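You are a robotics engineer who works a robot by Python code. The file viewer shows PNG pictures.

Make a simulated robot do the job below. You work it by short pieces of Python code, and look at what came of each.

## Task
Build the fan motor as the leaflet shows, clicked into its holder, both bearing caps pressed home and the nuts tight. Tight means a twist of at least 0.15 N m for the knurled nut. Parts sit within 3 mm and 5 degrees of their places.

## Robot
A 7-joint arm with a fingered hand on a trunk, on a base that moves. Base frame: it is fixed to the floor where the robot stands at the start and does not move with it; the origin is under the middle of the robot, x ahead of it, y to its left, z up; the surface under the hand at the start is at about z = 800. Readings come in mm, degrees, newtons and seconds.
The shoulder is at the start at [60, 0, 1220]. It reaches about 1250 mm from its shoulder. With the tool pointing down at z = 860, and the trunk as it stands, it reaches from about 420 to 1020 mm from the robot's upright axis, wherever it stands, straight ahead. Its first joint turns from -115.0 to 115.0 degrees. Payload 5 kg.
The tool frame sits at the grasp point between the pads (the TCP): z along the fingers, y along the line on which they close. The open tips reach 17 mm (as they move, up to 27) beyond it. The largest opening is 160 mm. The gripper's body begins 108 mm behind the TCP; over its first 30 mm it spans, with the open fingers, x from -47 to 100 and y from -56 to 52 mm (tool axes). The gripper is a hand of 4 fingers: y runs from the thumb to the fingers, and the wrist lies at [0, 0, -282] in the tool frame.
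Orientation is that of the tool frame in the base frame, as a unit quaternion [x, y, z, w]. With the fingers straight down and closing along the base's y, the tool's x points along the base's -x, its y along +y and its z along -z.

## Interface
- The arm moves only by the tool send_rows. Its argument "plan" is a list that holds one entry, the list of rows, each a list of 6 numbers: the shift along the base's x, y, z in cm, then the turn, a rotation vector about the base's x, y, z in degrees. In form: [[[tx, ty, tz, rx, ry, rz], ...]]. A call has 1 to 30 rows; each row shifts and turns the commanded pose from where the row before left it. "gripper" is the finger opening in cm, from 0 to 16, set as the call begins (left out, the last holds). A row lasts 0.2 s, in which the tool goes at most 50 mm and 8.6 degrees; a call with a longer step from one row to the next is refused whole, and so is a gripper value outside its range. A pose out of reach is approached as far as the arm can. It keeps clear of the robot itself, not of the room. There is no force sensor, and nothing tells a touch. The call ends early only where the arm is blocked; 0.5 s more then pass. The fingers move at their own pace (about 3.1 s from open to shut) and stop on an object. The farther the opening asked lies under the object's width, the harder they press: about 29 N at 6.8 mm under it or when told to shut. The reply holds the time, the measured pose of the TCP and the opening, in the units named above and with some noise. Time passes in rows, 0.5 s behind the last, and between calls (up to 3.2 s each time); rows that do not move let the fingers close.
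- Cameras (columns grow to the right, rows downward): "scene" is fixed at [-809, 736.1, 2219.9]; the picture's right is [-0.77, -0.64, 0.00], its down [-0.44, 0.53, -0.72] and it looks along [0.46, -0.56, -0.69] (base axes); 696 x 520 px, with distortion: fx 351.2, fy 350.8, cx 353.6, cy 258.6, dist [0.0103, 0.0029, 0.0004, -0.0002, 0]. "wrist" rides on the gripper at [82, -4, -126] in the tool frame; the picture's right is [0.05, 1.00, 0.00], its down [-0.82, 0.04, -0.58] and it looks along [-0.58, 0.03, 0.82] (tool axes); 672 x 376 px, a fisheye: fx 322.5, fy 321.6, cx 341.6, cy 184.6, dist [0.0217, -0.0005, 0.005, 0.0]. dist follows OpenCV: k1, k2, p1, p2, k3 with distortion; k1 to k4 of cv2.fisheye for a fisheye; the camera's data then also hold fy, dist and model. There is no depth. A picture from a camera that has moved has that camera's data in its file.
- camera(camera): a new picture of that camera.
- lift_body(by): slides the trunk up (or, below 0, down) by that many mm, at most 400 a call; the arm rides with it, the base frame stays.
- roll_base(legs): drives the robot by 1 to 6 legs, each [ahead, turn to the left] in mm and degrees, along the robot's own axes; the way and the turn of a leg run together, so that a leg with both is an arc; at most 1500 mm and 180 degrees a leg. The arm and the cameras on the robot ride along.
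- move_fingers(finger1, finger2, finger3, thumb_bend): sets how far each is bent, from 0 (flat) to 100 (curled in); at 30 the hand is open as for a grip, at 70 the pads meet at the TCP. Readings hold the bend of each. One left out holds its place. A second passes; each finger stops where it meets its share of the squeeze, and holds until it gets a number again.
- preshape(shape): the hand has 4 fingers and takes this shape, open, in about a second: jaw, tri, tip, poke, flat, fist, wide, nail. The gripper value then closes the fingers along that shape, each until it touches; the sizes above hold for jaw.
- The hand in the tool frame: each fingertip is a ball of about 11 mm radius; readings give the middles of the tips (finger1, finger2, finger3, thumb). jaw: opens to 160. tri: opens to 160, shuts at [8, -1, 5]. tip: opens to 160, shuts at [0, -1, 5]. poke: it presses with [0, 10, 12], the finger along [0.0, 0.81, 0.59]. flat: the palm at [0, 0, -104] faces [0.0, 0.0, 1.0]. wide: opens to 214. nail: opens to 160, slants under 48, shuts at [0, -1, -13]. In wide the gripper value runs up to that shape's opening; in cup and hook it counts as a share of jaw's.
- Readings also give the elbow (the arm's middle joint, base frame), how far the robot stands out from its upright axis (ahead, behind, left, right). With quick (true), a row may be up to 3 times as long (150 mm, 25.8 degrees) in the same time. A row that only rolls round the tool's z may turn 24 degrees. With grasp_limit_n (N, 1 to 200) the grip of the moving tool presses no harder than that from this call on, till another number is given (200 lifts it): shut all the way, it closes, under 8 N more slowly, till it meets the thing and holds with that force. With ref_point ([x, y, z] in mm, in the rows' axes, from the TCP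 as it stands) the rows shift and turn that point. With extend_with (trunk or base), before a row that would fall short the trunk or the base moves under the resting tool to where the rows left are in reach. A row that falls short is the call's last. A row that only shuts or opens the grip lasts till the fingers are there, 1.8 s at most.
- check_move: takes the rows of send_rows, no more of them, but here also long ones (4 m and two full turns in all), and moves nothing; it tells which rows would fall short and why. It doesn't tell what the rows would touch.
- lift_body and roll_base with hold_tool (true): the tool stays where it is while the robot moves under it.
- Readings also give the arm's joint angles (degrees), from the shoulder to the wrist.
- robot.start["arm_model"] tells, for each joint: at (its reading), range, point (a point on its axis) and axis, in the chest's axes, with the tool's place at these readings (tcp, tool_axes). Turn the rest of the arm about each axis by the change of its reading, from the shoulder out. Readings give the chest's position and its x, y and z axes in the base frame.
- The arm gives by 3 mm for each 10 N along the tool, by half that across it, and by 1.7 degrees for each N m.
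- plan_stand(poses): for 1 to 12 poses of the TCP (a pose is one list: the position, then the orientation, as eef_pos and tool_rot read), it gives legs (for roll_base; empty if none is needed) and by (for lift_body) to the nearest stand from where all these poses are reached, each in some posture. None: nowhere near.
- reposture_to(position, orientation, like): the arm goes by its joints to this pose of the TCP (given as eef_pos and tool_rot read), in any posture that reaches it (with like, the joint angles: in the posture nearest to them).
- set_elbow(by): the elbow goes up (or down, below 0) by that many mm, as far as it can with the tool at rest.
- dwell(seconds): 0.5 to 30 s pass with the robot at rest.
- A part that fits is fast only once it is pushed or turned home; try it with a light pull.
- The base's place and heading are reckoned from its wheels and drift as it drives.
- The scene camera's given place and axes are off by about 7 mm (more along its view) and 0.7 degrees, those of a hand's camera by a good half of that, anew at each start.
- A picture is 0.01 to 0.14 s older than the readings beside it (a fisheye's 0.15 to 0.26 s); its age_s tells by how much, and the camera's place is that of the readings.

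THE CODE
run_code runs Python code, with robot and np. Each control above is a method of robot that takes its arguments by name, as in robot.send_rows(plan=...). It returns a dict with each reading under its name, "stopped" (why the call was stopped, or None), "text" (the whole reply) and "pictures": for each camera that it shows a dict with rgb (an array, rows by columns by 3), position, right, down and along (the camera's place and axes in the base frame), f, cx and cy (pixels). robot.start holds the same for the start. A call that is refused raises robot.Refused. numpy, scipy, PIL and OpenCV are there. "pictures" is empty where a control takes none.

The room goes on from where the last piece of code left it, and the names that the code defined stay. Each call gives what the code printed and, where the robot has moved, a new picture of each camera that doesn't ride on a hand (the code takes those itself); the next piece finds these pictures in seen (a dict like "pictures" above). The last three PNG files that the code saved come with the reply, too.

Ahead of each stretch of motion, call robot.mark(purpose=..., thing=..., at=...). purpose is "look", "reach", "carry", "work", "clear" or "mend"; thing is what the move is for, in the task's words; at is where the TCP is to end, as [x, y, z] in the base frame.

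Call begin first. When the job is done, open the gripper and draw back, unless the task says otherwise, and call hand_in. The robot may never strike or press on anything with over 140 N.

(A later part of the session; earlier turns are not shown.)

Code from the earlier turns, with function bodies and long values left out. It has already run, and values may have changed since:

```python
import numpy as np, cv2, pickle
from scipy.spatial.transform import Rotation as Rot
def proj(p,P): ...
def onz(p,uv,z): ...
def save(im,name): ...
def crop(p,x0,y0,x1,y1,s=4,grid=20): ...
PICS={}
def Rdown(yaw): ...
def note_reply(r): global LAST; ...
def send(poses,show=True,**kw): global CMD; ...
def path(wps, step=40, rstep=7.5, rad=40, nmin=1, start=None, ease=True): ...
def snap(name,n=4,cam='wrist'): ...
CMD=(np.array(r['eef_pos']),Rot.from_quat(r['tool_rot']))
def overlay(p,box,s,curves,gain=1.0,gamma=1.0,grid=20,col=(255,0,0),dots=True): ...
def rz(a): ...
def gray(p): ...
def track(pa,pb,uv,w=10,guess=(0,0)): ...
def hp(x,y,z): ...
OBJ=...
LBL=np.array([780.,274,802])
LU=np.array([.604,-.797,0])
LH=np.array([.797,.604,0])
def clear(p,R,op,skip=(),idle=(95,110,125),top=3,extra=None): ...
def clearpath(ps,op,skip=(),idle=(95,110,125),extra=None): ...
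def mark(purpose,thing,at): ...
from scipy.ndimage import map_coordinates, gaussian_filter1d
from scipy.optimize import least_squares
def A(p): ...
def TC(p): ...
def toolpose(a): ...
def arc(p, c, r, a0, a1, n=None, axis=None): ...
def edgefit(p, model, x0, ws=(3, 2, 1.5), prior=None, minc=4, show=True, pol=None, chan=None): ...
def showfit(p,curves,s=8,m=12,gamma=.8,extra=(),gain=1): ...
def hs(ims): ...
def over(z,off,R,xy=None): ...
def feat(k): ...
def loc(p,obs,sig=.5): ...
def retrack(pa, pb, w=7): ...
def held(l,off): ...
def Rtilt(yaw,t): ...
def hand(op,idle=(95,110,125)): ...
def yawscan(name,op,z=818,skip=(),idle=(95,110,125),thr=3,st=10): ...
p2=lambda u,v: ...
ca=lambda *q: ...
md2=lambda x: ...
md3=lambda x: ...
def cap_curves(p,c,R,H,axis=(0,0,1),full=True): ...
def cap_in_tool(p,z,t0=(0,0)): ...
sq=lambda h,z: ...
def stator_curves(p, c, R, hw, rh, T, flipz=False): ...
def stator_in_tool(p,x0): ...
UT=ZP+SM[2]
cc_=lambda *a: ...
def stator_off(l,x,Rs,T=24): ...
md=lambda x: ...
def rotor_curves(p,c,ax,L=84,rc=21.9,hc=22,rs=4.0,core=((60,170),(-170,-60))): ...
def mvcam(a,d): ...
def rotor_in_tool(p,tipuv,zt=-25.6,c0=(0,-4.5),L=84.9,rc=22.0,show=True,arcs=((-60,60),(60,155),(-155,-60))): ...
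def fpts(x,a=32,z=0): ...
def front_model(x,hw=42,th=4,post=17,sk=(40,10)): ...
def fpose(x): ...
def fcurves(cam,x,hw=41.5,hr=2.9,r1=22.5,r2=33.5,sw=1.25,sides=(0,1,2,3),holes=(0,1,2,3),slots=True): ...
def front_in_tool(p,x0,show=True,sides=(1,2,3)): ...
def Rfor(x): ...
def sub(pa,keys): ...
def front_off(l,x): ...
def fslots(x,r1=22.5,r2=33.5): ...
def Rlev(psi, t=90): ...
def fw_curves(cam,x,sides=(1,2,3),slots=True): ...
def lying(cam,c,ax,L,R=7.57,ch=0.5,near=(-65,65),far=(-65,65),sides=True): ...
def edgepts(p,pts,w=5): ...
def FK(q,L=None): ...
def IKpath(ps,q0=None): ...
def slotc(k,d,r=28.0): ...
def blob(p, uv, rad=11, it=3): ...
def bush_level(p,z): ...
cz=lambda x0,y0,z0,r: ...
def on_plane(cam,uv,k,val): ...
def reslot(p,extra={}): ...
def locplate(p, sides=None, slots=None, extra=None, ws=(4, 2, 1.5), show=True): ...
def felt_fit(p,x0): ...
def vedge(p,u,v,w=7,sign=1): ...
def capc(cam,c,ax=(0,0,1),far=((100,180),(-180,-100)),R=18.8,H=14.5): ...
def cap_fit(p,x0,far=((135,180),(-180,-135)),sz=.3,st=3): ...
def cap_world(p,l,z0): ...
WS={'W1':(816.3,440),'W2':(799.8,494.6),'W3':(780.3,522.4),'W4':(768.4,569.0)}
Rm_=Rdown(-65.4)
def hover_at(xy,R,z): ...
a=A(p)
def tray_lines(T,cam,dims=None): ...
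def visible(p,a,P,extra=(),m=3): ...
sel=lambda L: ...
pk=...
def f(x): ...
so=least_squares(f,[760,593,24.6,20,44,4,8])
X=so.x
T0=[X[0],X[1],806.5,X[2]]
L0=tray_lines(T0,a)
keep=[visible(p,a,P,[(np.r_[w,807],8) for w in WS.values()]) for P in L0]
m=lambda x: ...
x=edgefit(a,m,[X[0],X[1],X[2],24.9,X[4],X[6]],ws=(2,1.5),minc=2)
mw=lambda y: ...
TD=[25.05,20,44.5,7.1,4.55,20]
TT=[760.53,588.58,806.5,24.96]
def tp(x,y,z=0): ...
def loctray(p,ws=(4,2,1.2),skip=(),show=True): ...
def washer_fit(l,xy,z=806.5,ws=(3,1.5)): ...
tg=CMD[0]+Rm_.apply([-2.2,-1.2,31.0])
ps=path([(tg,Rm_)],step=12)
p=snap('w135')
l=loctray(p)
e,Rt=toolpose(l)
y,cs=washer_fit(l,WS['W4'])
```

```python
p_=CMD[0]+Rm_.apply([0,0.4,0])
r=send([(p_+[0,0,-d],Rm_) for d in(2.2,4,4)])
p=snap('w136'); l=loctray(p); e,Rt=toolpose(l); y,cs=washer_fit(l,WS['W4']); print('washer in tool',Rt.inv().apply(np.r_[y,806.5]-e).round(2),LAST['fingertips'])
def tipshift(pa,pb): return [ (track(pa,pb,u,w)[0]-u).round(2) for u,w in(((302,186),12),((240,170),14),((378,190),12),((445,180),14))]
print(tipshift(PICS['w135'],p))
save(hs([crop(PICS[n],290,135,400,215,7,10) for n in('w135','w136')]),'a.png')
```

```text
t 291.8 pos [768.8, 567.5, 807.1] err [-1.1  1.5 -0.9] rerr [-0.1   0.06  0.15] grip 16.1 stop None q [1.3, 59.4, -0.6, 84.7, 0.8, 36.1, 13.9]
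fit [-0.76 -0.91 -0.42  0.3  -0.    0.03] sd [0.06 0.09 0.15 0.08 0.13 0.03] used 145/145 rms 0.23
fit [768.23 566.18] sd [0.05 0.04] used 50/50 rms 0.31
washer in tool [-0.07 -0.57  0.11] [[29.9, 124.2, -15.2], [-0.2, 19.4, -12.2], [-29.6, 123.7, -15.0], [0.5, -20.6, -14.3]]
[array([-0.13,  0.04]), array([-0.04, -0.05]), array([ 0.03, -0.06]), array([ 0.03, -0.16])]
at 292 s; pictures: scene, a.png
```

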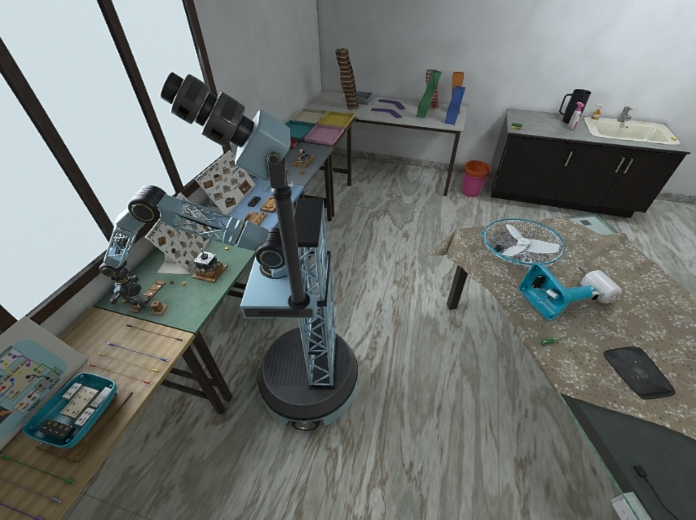

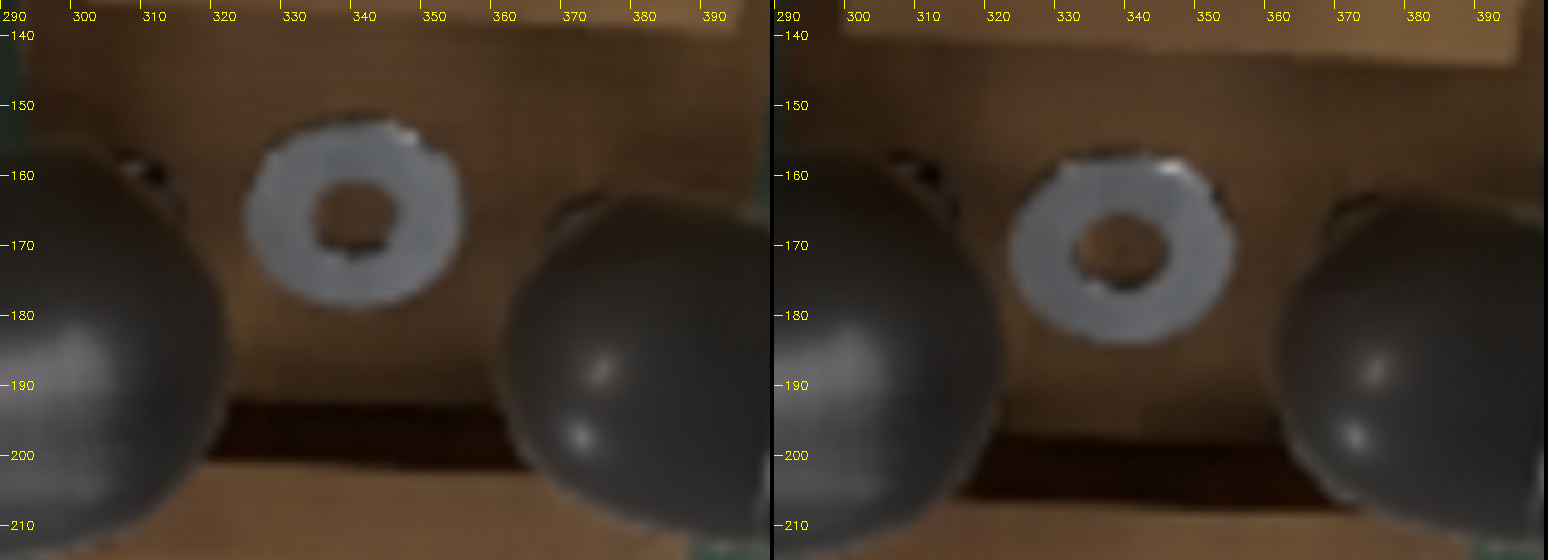

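```python
p_=CMD[0]+[0,0,-1.6]
r=send([(p_,Rm_)]*2)
p=snap('w137'); l=loctray(p); e,Rt=toolpose(l); y,cs=washer_fit(l,WS['W4']); print('washer in tool',Rt.inv().apply(np.r_[y,806.5]-e).round(2),LAST['fingertips'])
print(tipshift(PICS['w135'],p))
save(hs([crop(PICS[n],290,135,400,215,7,10) for n in('w136','w137')]),'a.png')
```

```text
t 292.7 pos [768.8, 567.5, 806.8] err [-1.1  1.5  0.4] rerr [-0.1   0.06  0.15] grip 17.1 stop None q [1.3, 59.5, -0.6, 84.6, 0.8, 36.0, 13.9]
fit [-0.45 -1.15 -0.51  0.3  -0.01  0.04] sd [0.07 0.09 0.15 0.09 0.14 0.03] used 145/145 rms 0.24
fit [768.24 566.22] sd [0.06 0.05] used 50/50 rms 0.32
washer in tool [ 0.3  -0.74 -0.6 ] [[29.9, 124.2, -15.2], [-0.2, 19.4, -12.2], [-29.6, 123.7, -15.0], [0.5, -20.6, -14.3]]
[array([0.33, 0.47]), array([ 0.03, -0.09]), array([0.56, 0.55]), array([0.71, 0.05])]
at 293 s; pictures: scene, a.png
```

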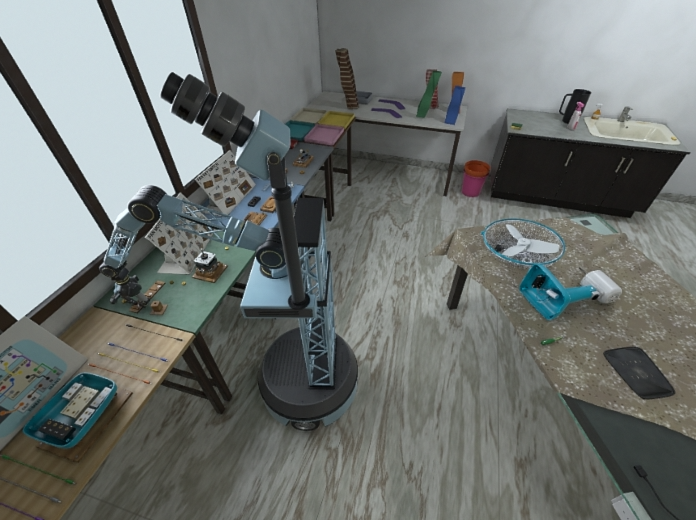

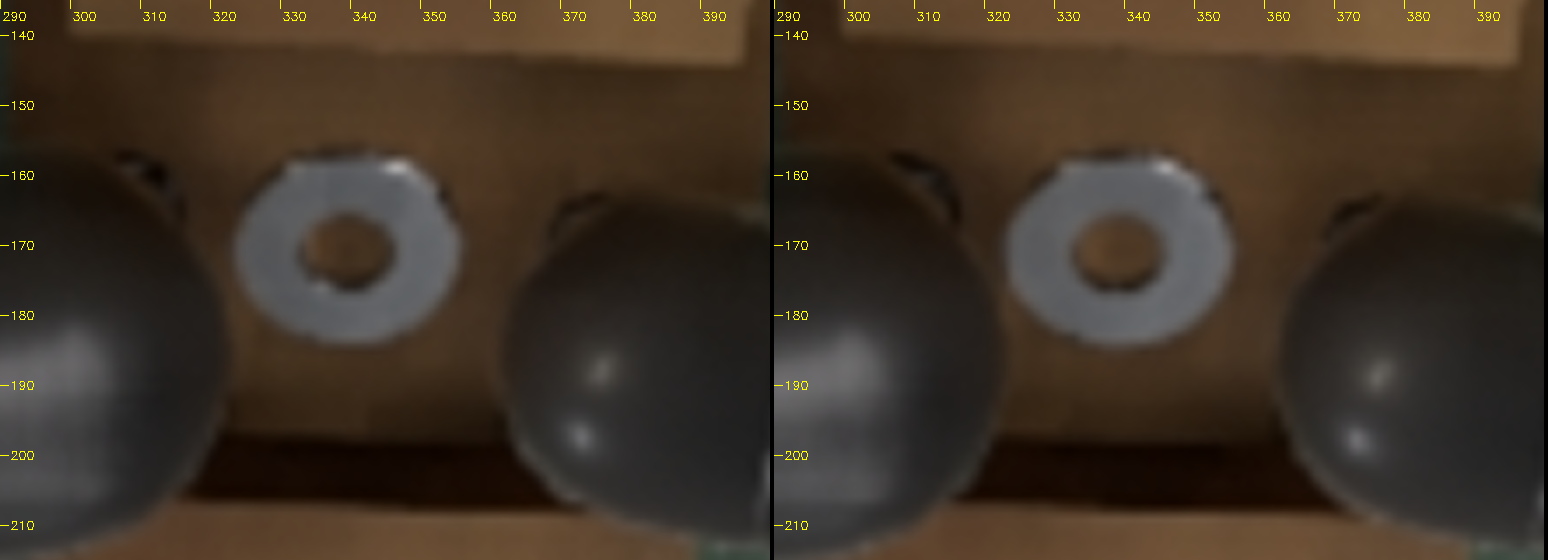

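```python
p_=CMD[0].copy()
r=send([(p_,Rm_)]*3,gripper=0,grasp_limit_n=5)
p=snap('w138'); print(LAST['fingertips'])
mark('carry','steel washer',hp(32,32,922))
r=send([(p_+[0,0,d],Rm_) for d in(4,11,19,27,33,33)])
p=snap('w139'); print(LAST['fingertips'])
save(hs([crop(PICS[n],295,135,385,215,8,10) for n in('w138','w139')]),'a.png')
```

```text
t 293.8 pos [770.2, 568.2, 807.0] err [0.3 2.2 0.6] rerr [-0.1   0.06  0.15] grip 8.1 stop None q [1.3, 59.5, -0.6, 84.6, 0.8, 36.1, 13.9]
[[30.2, 119.5, -10.1], [0.6, 12.8, -12.2], [-30.2, 119.4, -10.5], [0.5, -17.1, -14.1]]
t 295.2 pos [769.7, 568.2, 837.5] err [-0.2  2.2 -1.9] rerr [-0.1   0.06  0.15] grip 5.9 stop None q [1.2, 56.7, -0.6, 85.6, 0.8, 37.9, 13.9]
[[29.9, 99.9, 2.5], [0.6, 12.8, -12.2], [-29.9, 99.9, 0.0], [0.5, -17.1, -14.1]]
at 295 s; pictures: scene, a.png
```

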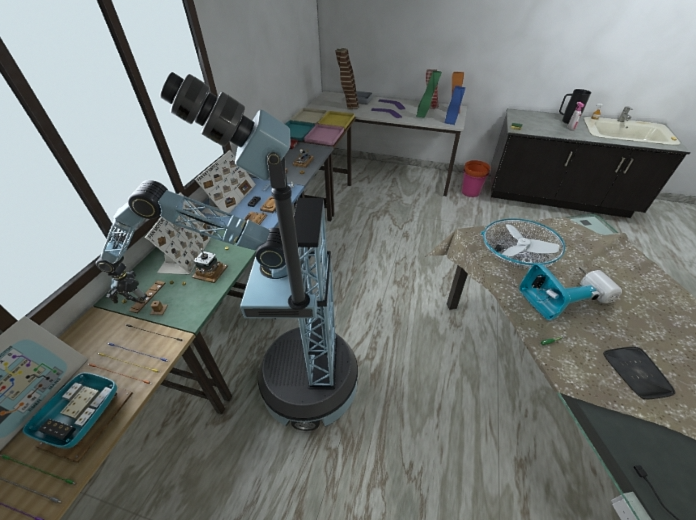

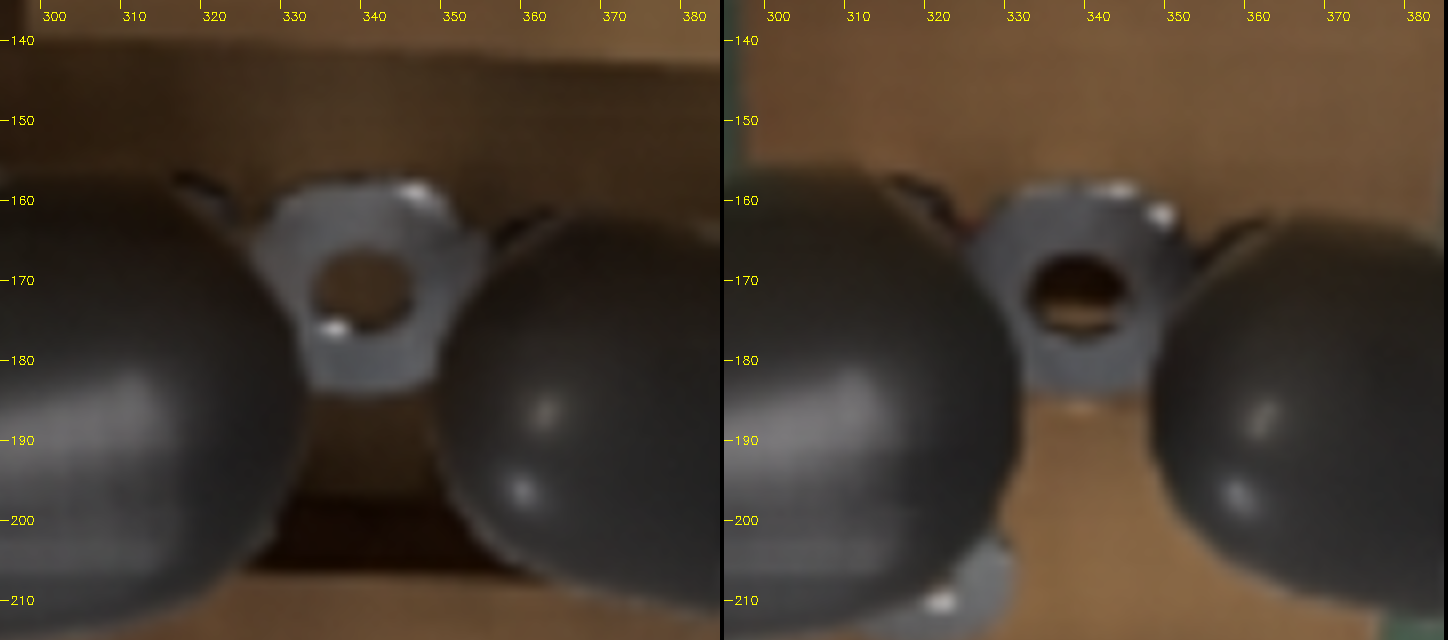

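```python
STUD={k:hp(32*s[0],32*s[1],UT) for k,s in(('++',(1,1)),('+-',(1,-1)),('-+',(-1,1)),('--',(-1,-1)))}
for k,s in STUD.items():
    own=min(range(4),key=lambda i:np.hypot(OBJ['stud%d'%i][0]-s[0],OBJ['stud%d'%i][1]-s[1]))
    print(k,[(yw,clear(np.r_[s[:2],920],Rdown(yw),17,skip=('stud%d'%own,'fplate','post%d'%own,'coil','stator'),idle=(100,125),top=1)[0]) for yw in(-35,-50,-65.4,-80,-95,-110)])
```

```text
++ [(-35, (-8.8, 'shaft')), (-50, (-4.1, 'fcap')), (-65.4, (1.8, 'fcap')), (-80, (7.9, 'fcap')), (-95, (13.2, 'fcap')), (-110, (18.4, 'fcap'))]
+- [(-35, (13.3, 'fcap')), (-50, (8.0, 'fcap')), (-65.4, (1.6, 'fcap')), (-80, (-3.9, 'fcap')), (-95, (-8.2, 'shaft')), (-110, (-18.6, 'shaft'))]
-+ [(-35, (15.1, 'fcap')), (-50, (10.1, 'fcap')), (-65.4, (3.7, 'fcap')), (-80, (-1.9, 'fcap')), (-95, (-5.9, 'shaft')), (-110, (-15.6, 'shaft'))]
-- [(-35, (-6.5, 'shaft')), (-50, (-2.2, 'fcap')), (-65.4, (3.6, 'fcap')), (-80, (9.6, 'fcap')), (-95, (14.7, 'fcap')), (-110, (18.0, 'fcap'))]
at 295 s; pictures: none, as the robot has not moved
```

```python
YS={'++':-90,'--':-90,'+-':-42,'-+':-42}
def own(k): return min(range(4),key=lambda i:np.hypot(OBJ['stud%d'%i][0]-STUD[k][0],OBJ['stud%d'%i][1]-STUD[k][1]))
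k='++'; Rz_=Rdown(YS[k]); WC=np.array([0,-0.8,-0.8])
tgh=STUD[k]-Rz_.apply(WC)-np.array([0,1.2,0]); tgh[2]=951
wps=[(np.array([760,535,915]),Rdown(-68)),(np.array([732,300,975]),Rz_),(np.r_[tgh[:2],962],Rz_),(tgh,Rz_)]
ps=path(wps,step=42,rstep=6,rad=50); print(len(ps),clearpath(ps,6,idle=(100,)))
r=send(ps+[ps[-1]]*2)
p=snap('w140'); save(crop(p,220,80,420,260,6,10),'a.png')
```

```text
11 [(7.9, 'leaflet'), (22.9, 'shaft'), (23.9, 'stud3'), (28.7, 'fcap'), (31.1, 'nutD')]
t 297.9 pos [729.2, 237.7, 949.5] err [-0.6  2.6 -1.5] rerr [-0.08  0.24  0.32] grip 5.9 stop None q [20.6, 33.0, -6.2, 118.6, 6.8, 28.9, 9.0]
at 298 s; pictures: scene, a.png
```

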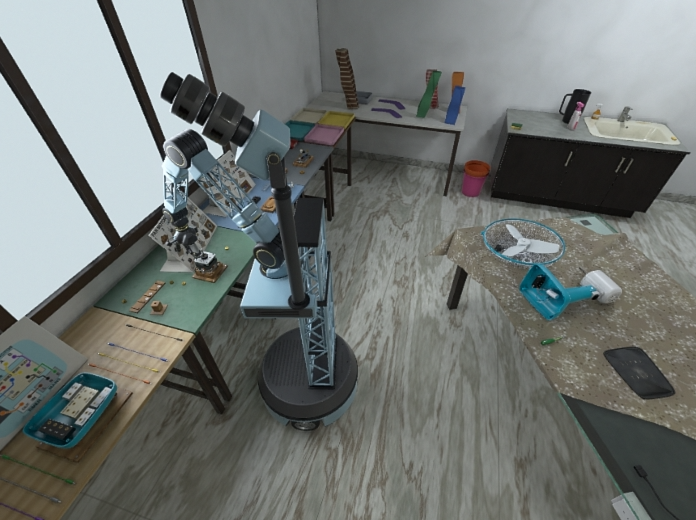

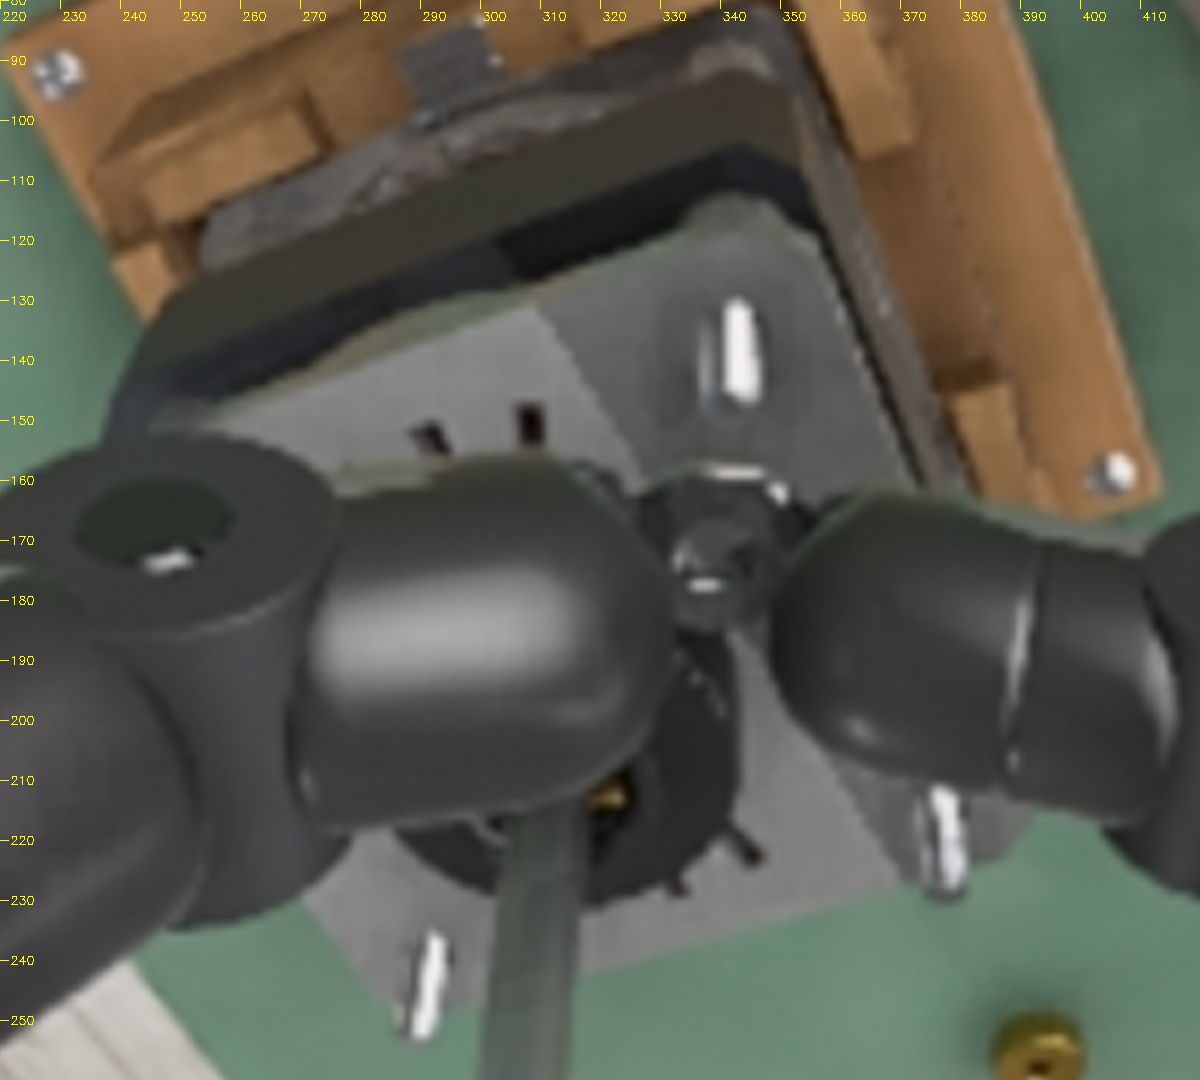

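```python
s_=snap('s141',6,'scene')
save(hs([crop(PICS['s123'],130,180,240,300,7,10),crop(s_,130,180,240,300,7,10)]),'a.png')
save(crop(PICS['w140'],380,0,672,376,3,20),'b.png')
for q,R in ps: print(q.round(0),clear(q,R,6,idle=(100,),top=1))
```

```text
[768. 559. 857.] [(31.1, 'nutD')]
[763. 542. 893.] [(56.8, 'standpost')]
[758. 513. 918.] [(76.8, 'standpost')]
[753. 476. 930.] [(96.0, 'standpost')]
[748. 438. 940.] [(74.5, 'leaflet')]
[744. 400. 949.] [(40.3, 'leaflet')]
[739. 362. 959.] [(7.9, 'leaflet')]
[735. 324. 968.] [(24.9, 'leaflet')]
[732. 285. 971.] [(23.7, 'leaflet')]
[730. 247. 963.] [(34.6, 'shaft')]
[730. 235. 951.] [(22.9, 'shaft')]
at 298 s; pictures: a.png, b.png
```

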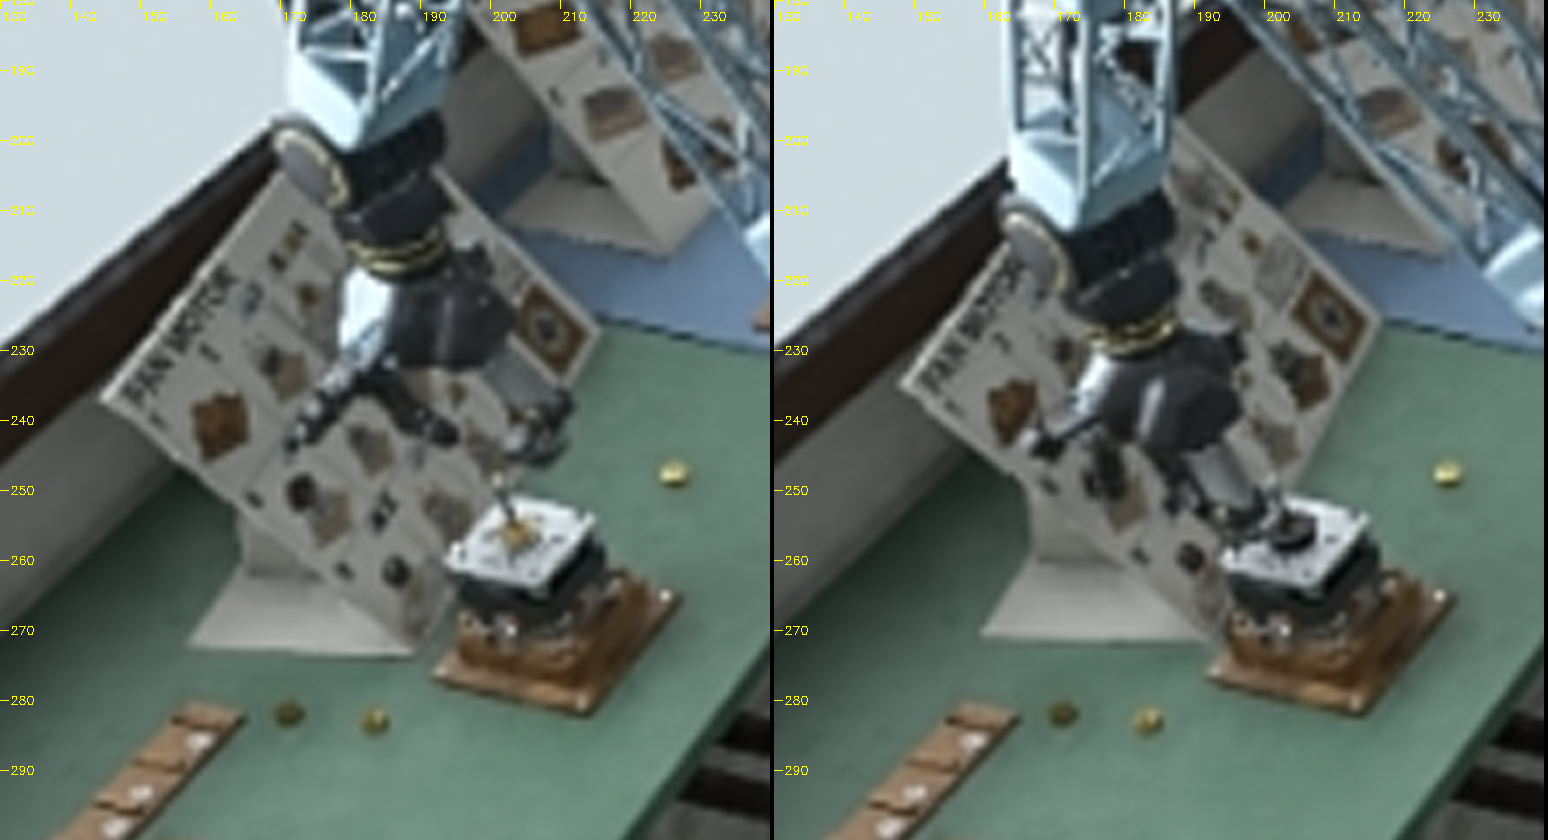

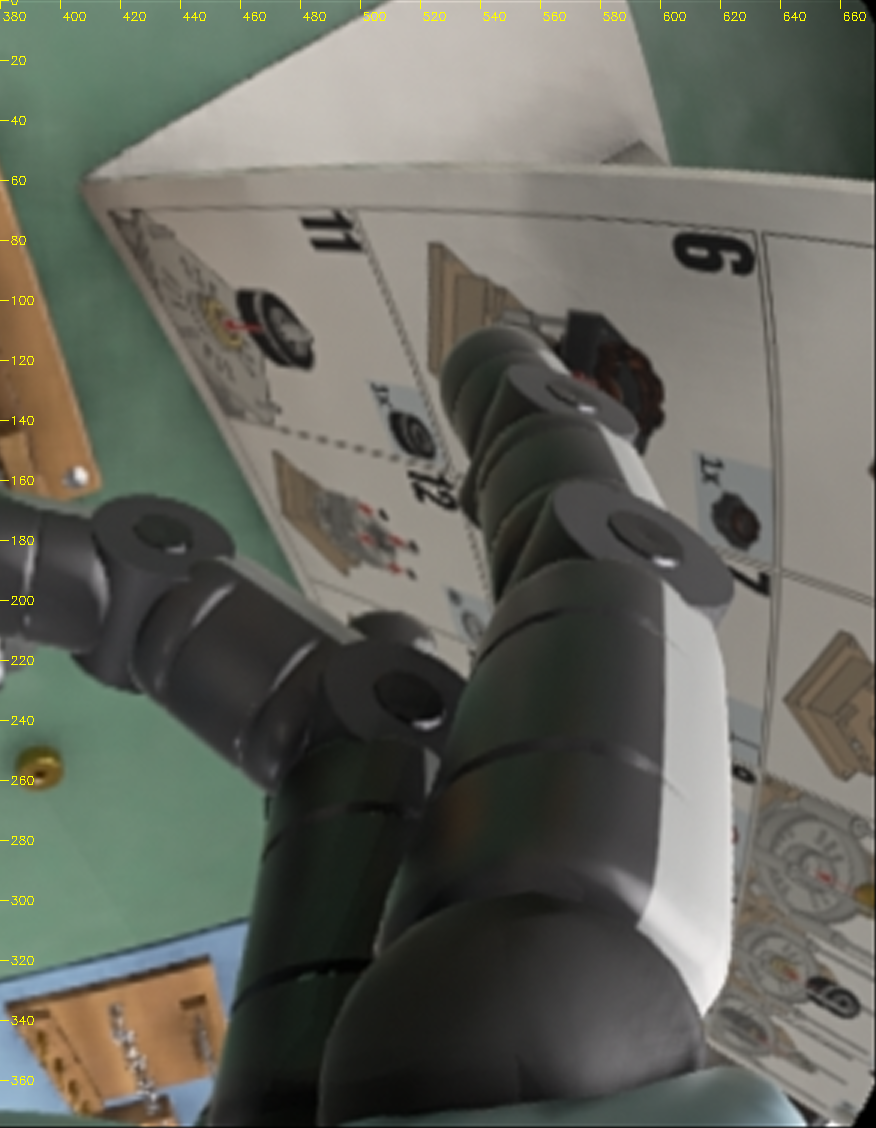

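```python
a=A(PICS['w140']); P=onz(a,[(407,61),(440,122),(485,197),(510,0)],801); print(P.round(1))
d=P[2]-P[0]; ang=np.degrees(np.arctan2(d[1],d[0])); print('old corner',LBL,'old dir',np.degrees(np.arctan2(LU[1],LU[0])),'new dir',ang,'shift',np.linalg.norm(P[0][:2]-LBL[:2]))
old=(LBL.copy(),LU.copy(),LH.copy())
LBL=np.r_[P[0][:2],802]; LU=np.array([np.cos(np.radians(ang)),np.sin(np.radians(ang)),0]); LH=np.array([-LU[1],LU[0],0]); LV=LH*.543+np.array([0,0,.84]); LN=np.cross(LU,LV)
print('centre shift',np.linalg.norm((LBL+LU*208+LH*60-(old[0]+old[1]*208+old[2]*60))[:2]))
edge=np.array([LBL+LV*v for v in np.linspace(0,295,30)]); base=np.array([LBL+LU*v for v in np.linspace(0,417,30)])
save(overlay(PICS['w140'],(380,0,672,376),3,[proj(a,edge),proj(a,base)],gamma=.9,grid=20),'a.png')
def dense(ps,start=None,n=6):
    out=[]; p0,R0=CMD if start is None else start
    for q,R in ps:
        for f_ in np.linspace(0,1,n+1)[1:]: out.append((p0+(q-p0)*f_,Rot.from_rotvec((R*R0.inv()).as_rotvec()*f_)*R0))
        p0,R0=q,R
    return out
def safe(ps,op,idle,skip=(),extra=None,lim=5,leaf=25):
    c=clearpath(dense(ps),op,skip,idle,extra); print(len(ps),'rows',c)
    dl=min(clear(q,R,op,skip=tuple(OBJ),idle=idle,top=1)[0][0] for q,R in dense(ps))
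    assert c[0][0]>lim and dl>leaf,('too close',c,dl)
```

```text
[[785.1 255.8 801. ]
 [826.4 200.  801. ]
 [903.9 112.1 801. ]
 [869.7 325.5 801. ]]
old corner [780. 274. 802.] old dir -52.843625843878904 new dir -50.41890580683581 shift 18.947870445951466
centre shift 15.027955376690361
at 298 s; pictures: a.png
```

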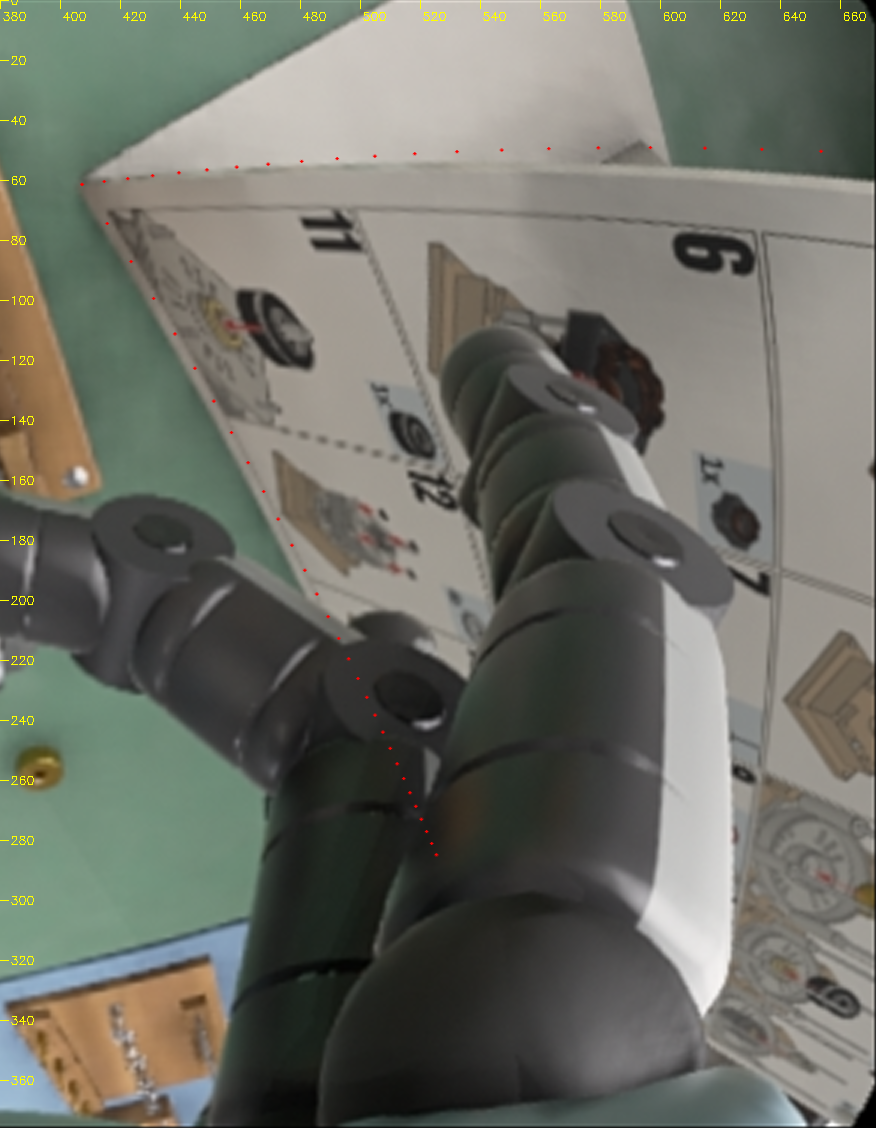

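```python
p=PICS['w140']; a=A(p)
def stretch(im,lo=1,hi=90):
    im=im.astype(np.float32); l_,h_=np.percentile(im,[lo,hi]); return np.clip((im-l_)/(h_-l_)*230,0,255).astype(np.uint8)
ks=['u++','u+-','u--','s++','s-+']
print({k:proj(a,feat(k))[0].round(1).tolist() for k in ks})
def zoom(p,uv,h=16,s=12,pts=(),hi=88):
    x0,y0=int(uv[0])-h,int(uv[1])-h; im=stretch(crop(p,x0,y0,x0+2*h,y0+2*h,s,0),1,hi).copy()
    for x in range(int(np.ceil(x0/5)*5),x0+2*h,5): u=int((x-x0)*s); cv2.line(im,(u,0),(u,8),(255,255,0),1); cv2.putText(im,str(x),(u+2,20),0,.4,(255,255,0),1)
    for y in range(int(np.ceil(y0/5)*5),y0+2*h,5): v=int((y-y0)*s); cv2.line(im,(0,v),(8,v),(255,255,0),1); cv2.putText(im,str(y),(10,v+4),0,.4,(255,255,0),1)
    for q in pts:
        for u in np.atleast_2d(q): cv2.circle(im,(int(round((u[0]-x0)*s)),int(round((u[1]-y0)*s))),1,(255,0,0),-1)
    return im
save(np.vstack([hs([zoom(p,proj(a,feat(k))[0]-[0,4]) for k in ks[:3]]),hs([zoom(p,proj(a,feat(k))[0],hi=99) for k in ks[3:]]+[zoom(p,(339,171))])]),'a.png')
```

```text
{'u++': [340.8, 146.5], 'u+-': [376.9, 228.0], 'u--': [288.3, 251.8], 's++': [362.2, 36.1], 's-+': [228.9, 91.4]}
at 298 s; pictures: a.png
```

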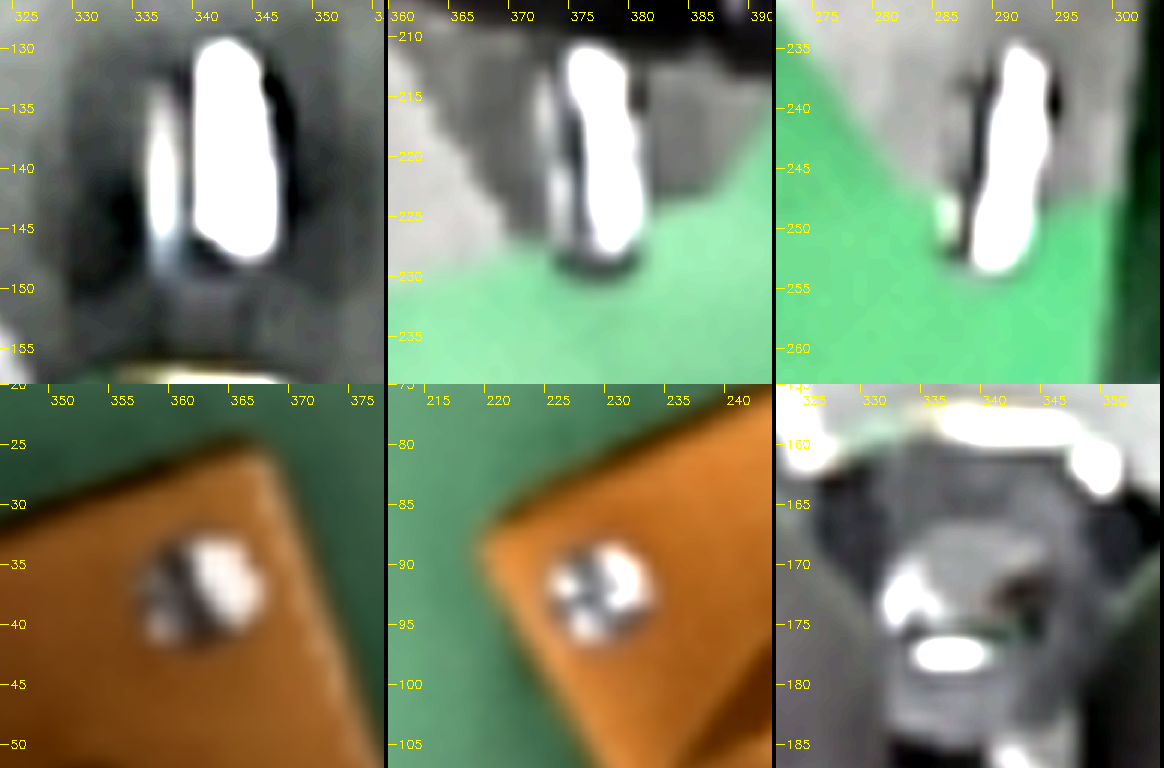

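```python
import inspect
p=PICS['w140']
l=loc(p,{'s++':(362.6,37.3),'s-+':(229.6,92.4),'s+-':(405.5,158.5),'u++':(341.5,148.5),'u+-':(377.5,227.8),'u--':(289.3,252.5)})
held(l,WC); print(STUD['++'])
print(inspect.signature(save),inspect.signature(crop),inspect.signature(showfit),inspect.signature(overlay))
im=stretch(crop(p,200,10,480,290,3,0),1,95).copy()
for k in ['s++','s-+','s+-','s--','u++','u+-','u--','u-+']:
    u=proj(l,feat(k))[0]; cv2.circle(im,(int((u[0]-200)*3),int((u[1]-10)*3)),2,(255,0,0),-1)
save(im,'a.png')
```

```text
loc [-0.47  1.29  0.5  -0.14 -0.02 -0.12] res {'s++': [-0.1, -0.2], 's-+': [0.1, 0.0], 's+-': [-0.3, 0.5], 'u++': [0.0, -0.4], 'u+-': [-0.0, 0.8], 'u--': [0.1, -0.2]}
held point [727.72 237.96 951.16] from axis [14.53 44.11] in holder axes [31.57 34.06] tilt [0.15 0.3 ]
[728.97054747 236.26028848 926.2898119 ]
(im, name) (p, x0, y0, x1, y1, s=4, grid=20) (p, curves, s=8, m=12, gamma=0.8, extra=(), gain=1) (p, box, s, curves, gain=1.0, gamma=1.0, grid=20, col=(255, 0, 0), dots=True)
at 298 s; pictures: a.png
```

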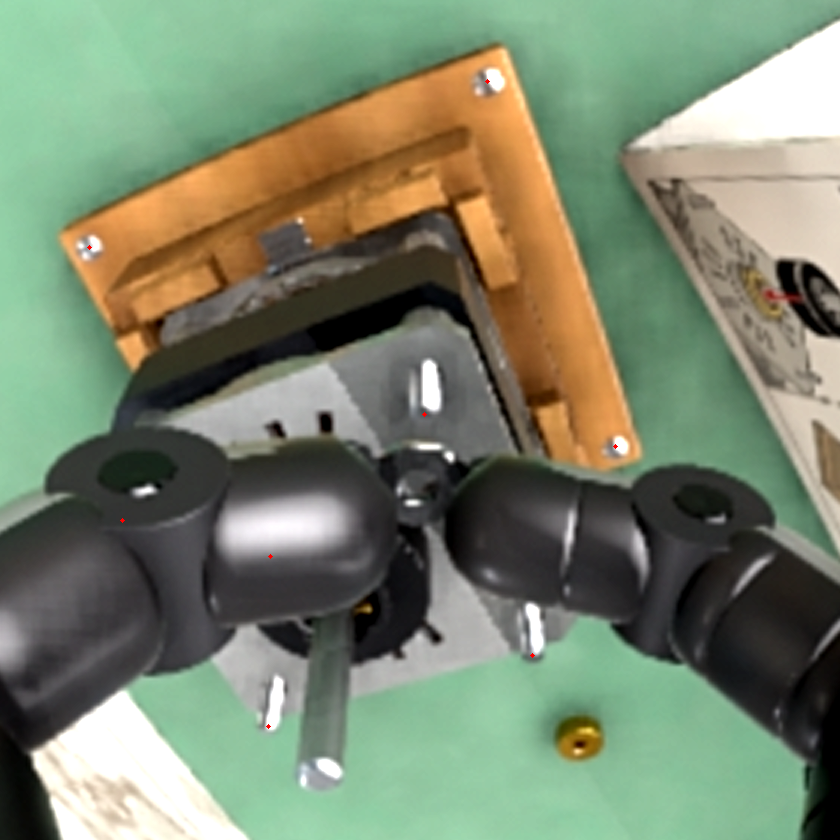

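```python
tgt=CMD[0]+np.r_[0.85*np.array([1.25,-1.7]),0]; tgt[2]=931.5
ps=path([(tgt,Rz_)],step=10,nmin=3)
safe(ps,6,(95,110),skip=('stud%d'%own('++'),),lim=1)
send(ps); robot.dwell(seconds=0.5) if False else None
p2=snap('w142')
l=retrack(p,p2); held(l,WC)
im=stretch(crop(p2,290,110,390,210,8,0),1,92).copy()
for k in ['u++']:
    u=proj(l,feat(k))[0]; cv2.circle(im,(int((u[0]-290)*8),int((u[1]-110)*8)),2,(255,0,0),-1)
save(im,'a.png')
```

```text
3 rows [(13.7, 'fcap'), (19.2, 'fplate'), (21.1, 'leaflet'), (21.4, 'shaft'), (22.6, 'fseat')]
Traceback (most recent call last):
  File "code230", line 4, in <module>
    safe(ps,6,(95,110),skip=('stud%d'%own('++'),),lim=1)
    ~~~~^^^^^^^^^^^^^^^^^^^^^^^^^^^^^^^^^^^^^^^^^^^^^^^^
  File "code226", line 17, in safe
    assert c[0][0]>lim and dl>leaf,('too close',c,dl)
           ^^^^^^^^^^^^^^^^^^^^^^^
AssertionError: ('too close', [(13.7, 'fcap'), (19.2, 'fplate'), (21.1, 'leaflet'), (21.4, 'shaft'), (22.6, 'fseat')], 21.1)
at 298 s; pictures: none, as the robot has not moved
```

```python
print(LAST['text'][:1800])
for idle in [(95,),(110,),(125,)]:
    for y in (-90,-100,-110,-120):
        print(idle,y,clear(np.r_[729,236,921],Rdown(y),17,skip=('stud%d'%own('++'),),idle=idle,top=3))
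```

```text
t: 297.9
eef_pos: [729.2, 237.7, 949.5]
tool_rot: [0.705, 0.709, -0.002, -0.001]
grip_width: 5.9
shape: nail
bend: [23.0, 73.0, 23.0, 59.0]
fingertips: [[29.9, 99.9, 2.5], [0.6, 12.8, -12.2], [-29.1, 100.1, 1.8], [0.5, -17.1, -14.1]]
joint angles: [20.6, 33.0, -6.2, 118.6, 6.8, 28.9, 9.0]
elbow: [474.6, 188.5, 1617.6]
joints allow a turn about the tool's z of: [210.0, -240.0]
trunk travel left (down, up): [-575.0, 415.0]
robot x, y, heading: [139.4, 44.9, 40.5]
stands out: [681.0, 310.0, 350.0, 350.0]
chest position: [137.9, 49.6, 1218.9]
chest axes: [[0.7553, 0.6554, 0.0], [-0.6554, 0.7553, -0.0001], [-0.0001, 0.0001, 1.0]]
(95,) -90 [(8.7, 'fplate'), (11.4, 'fcap'), (15.6, 'coil')]
(95,) -100 [(8.7, 'fplate'), (14.9, 'fcap'), (16.1, 'coil')]
(95,) -110 [(8.7, 'fplate'), (16.9, 'coil'), (18.3, 'fcap')]
(95,) -120 [(8.7, 'fplate'), (16.2, 'coil'), (17.1, 'fcap')]
(110,) -90 [(8.7, 'fplate'), (11.4, 'fcap'), (15.3, 'leaflet')]
(110,) -100 [(8.7, 'fplate'), (14.9, 'fcap'), (16.1, 'coil')]
(110,) -110 [(8.7, 'fplate'), (16.9, 'coil'), (18.3, 'fcap')]
(110,) -120 [(8.7, 'fplate'), (16.2, 'coil'), (17.1, 'fcap')]
(125,) -90 [(8.7, 'fplate'), (11.4, 'fcap'), (11.9, 'leaflet')]
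(125,) -100 [(8.7, 'fplate'), (14.9, 'fcap'), (16.1, 'coil')]
(125,) -110 [(8.7, 'fplate'), (16.9, 'coil'), (18.3, 'fcap')]
(125,) -120 [(8.7, 'fplate'), (16.2, 'coil'), (17.1, 'fcap')]
at 298 s; pictures: none, as the robot has not moved
```

```python
Rw=Rdown(-108)
cur=CMD[0]+CMD[1].apply(WC)
tgt=cur+np.r_[0.85*np.array([1.25,-1.7]),0]-Rw.apply(WC); tgt[2]=932
ps=path([(tgt,Rw)],step=10,nmin=3)
safe(ps,6,(95,110),skip=('stud%d'%own('++'),),lim=1)
send(ps)
p2=snap('w142')
l=retrack(p,p2); held(l,WC)
im=stretch(crop(p2,290,110,390,210,8,0),1,92).copy()
for k in ['u++']:
    u=proj(l,feat(k))[0]; cv2.circle(im,(int((u[0]-290)*8),int((u[1]-110)*8)),2,(255,0,0),-1)
save(im,'a.png')
im=stretch(crop(p2,200,0,480,290,3,0),1,95).copy()
for k in ['s++','s-+','s+-','s--','u++','u+-','u--','u-+']:
    u=proj(l,feat(k))[0]; cv2.circle(im,(int((u[0]-200)*3),int((u[1]-0)*3)),2,(255,0,0),-1)
save(im,'b.png')
```

```text
4 rows [(17.7, 'fcap'), (19.7, 'fplate'), (23.1, 'shaft'), (25.7, 'fseat'), (26.7, 'coil')]
t 299.2 pos [730.7, 234.3, 931.5] err [-0.1  0.9 -0.5] rerr [-0.08  0.51  0.34] grip 5.9 stop None q [17.7, 35.3, -10.1, 118.3, 12.6, 27.8, 21.4]
loc [ 0.71  1.17  1.47 -0.07 -0.04  0.13] res {'s++': [-0.3, 0.1], 's-+': [0.8, -0.1], 's+-': [-0.2, -0.2], 'u++': [-0.3, -0.4], 'u+-': [0.8, 1.9]}
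held point [730.14 235.29 933.89] from axis [16.94 41.44] in holder axes [32.66 30.63] tilt [0.41 0.2 ]
at 299 s; pictures: scene, a.png, b.png
```

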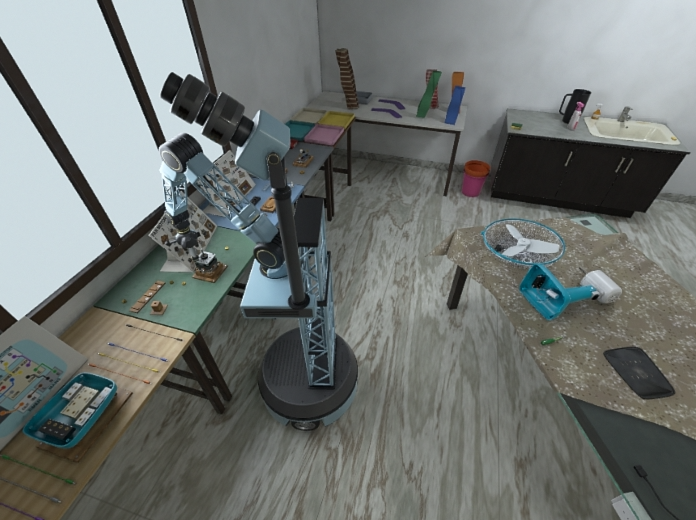

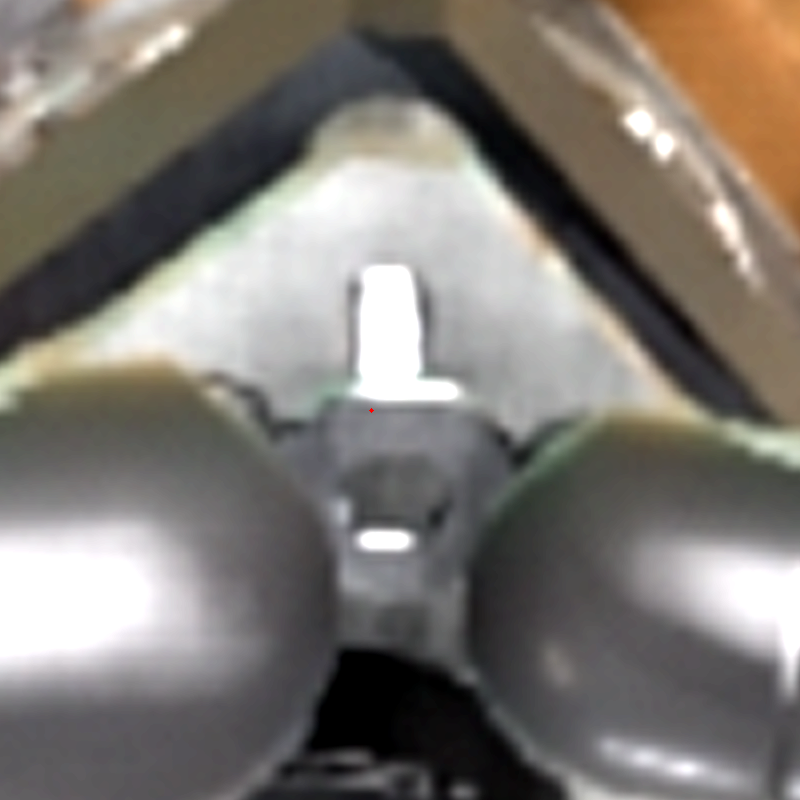

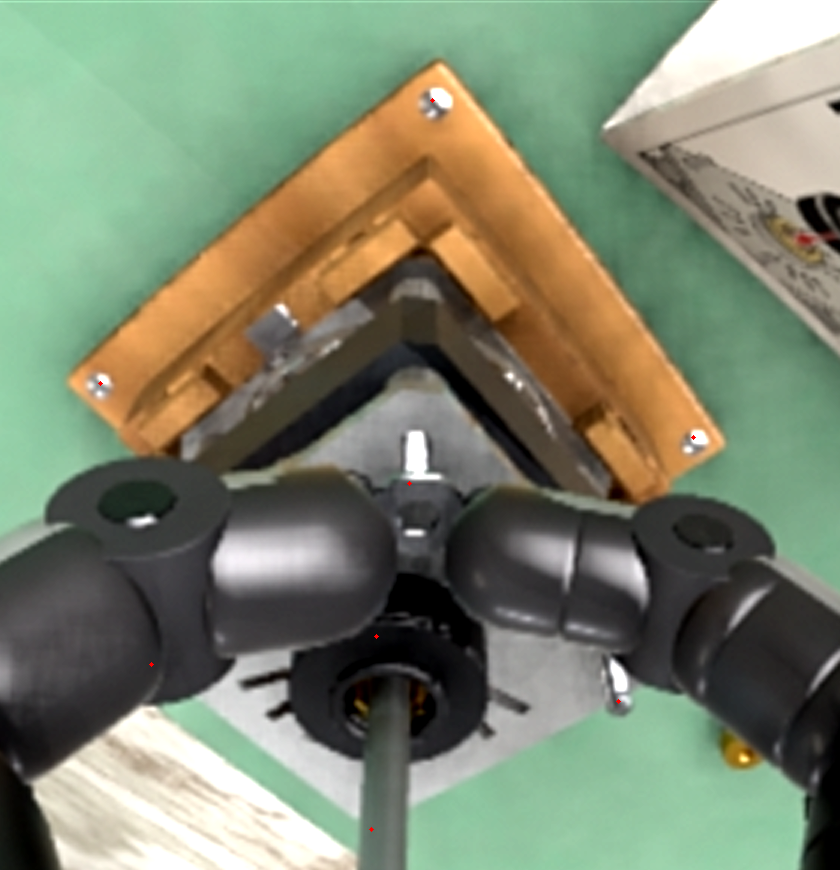

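```python
ims=[zoom(p2,uv,12,12,hi=97) for uv in [(345,34),(233,128),(432,147),(406,230),(339,150)]]
save(np.vstack([np.hstack(ims[:3]),np.hstack(ims[3:]+[np.zeros_like(ims[0])])]),'a.png')
```

```text
at 299 s; pictures: a.png
```

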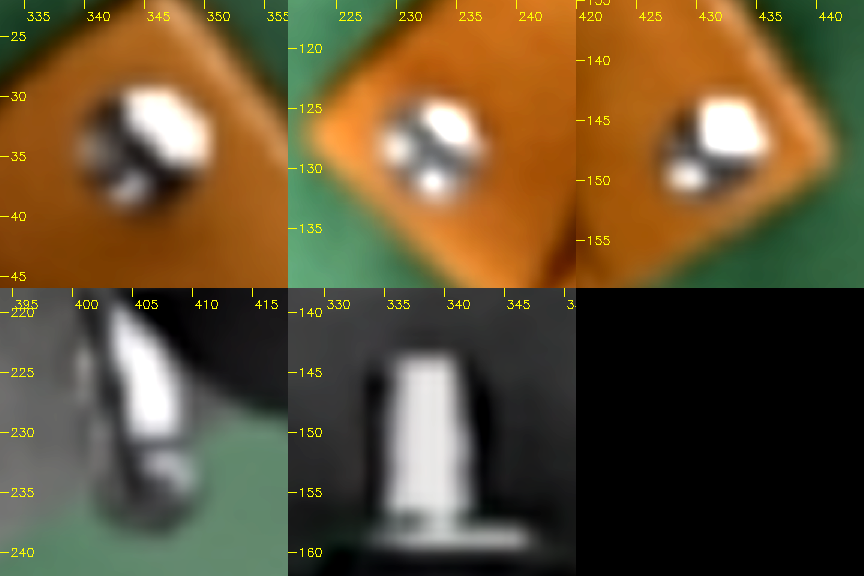

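```python
l=loc(p2,{'s++':(345.0,34.3),'s-+':(232.9,128.5),'s+-':(431.3,147.3),'u+-':(406.3,234.5)})
held(l,WC)
print(proj(l,np.array([np.r_[STUD['++'][:2],z] for z in (912.4,926.4,933)])))
print(proj(TC(p2),np.array([WC,np.array(WC)+[0,0,7],np.array(WC)+[0,0,21]])))
print(proj(TC(p2),np.array([np.array(WC)+[2.5,0,20],np.array(WC)+[2.5,0,21],np.array(WC)+[2.5,0,22]])))
```

```text
loc [ 0.6   1.28  0.85  0.11 -0.08  0.26] res {'s++': [-0.3, -0.1], 's-+': [0.6, 0.1], 's+-': [0.1, -0.5], 'u+-': [-0.0, 0.3]}
held point [730.03 235.4  933.28] from axis [16.84 41.56] in holder axes [32.61 30.77] tilt [0.38 0.02]
[[337.1074085  148.02916132]
 [336.74899862 162.26540356]
 [336.56301569 169.75823176]]
[[339.23503531 171.10843899]
 [339.24102307 163.15504801]
 [339.25398779 148.9343869 ]]
[[339.5009107  145.68038284]
 [339.50066178 144.7472646 ]
 [339.50042624 143.82384584]]
at 299 s; pictures: none, as the robot has not moved
```

```python
tgt=CMD[0]+CMD[1].apply([0.55,-0.3,0]); tgt[2]=926.8
send(path([(tgt,Rw)],step=4,nmin=2))
p3=snap('w143')
save(np.hstack([zoom(p2,(339,165),26,9,hi=80),zoom(p3,(339,165),26,9,hi=80)]),'a.png')
l=retrack(p2,p3); held(l,WC)
```

```text
t 300.0 pos [728.9, 236.5, 925.6] err [-1.8  2.5 -1.2] rerr [-0.02  0.41  0.34] grip 5.9 stop None q [17.8, 35.8, -9.9, 118.4, 12.8, 27.2, 21.3]
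loc [ 0.28  0.06  0.15 -0.17  0.02  0.03] res {'s++': [0.1, -0.0], 's-+': [-0.4, 0.3], 's+-': [0.6, 0.4], 'u+-': [-0.1, -0.6]}
held point [729.04 235.87 926.32] from axis [15.85 42.02] in holder axes [31.9  31.61] tilt [0.43 0.29]
at 300 s; pictures: scene, a.png
```

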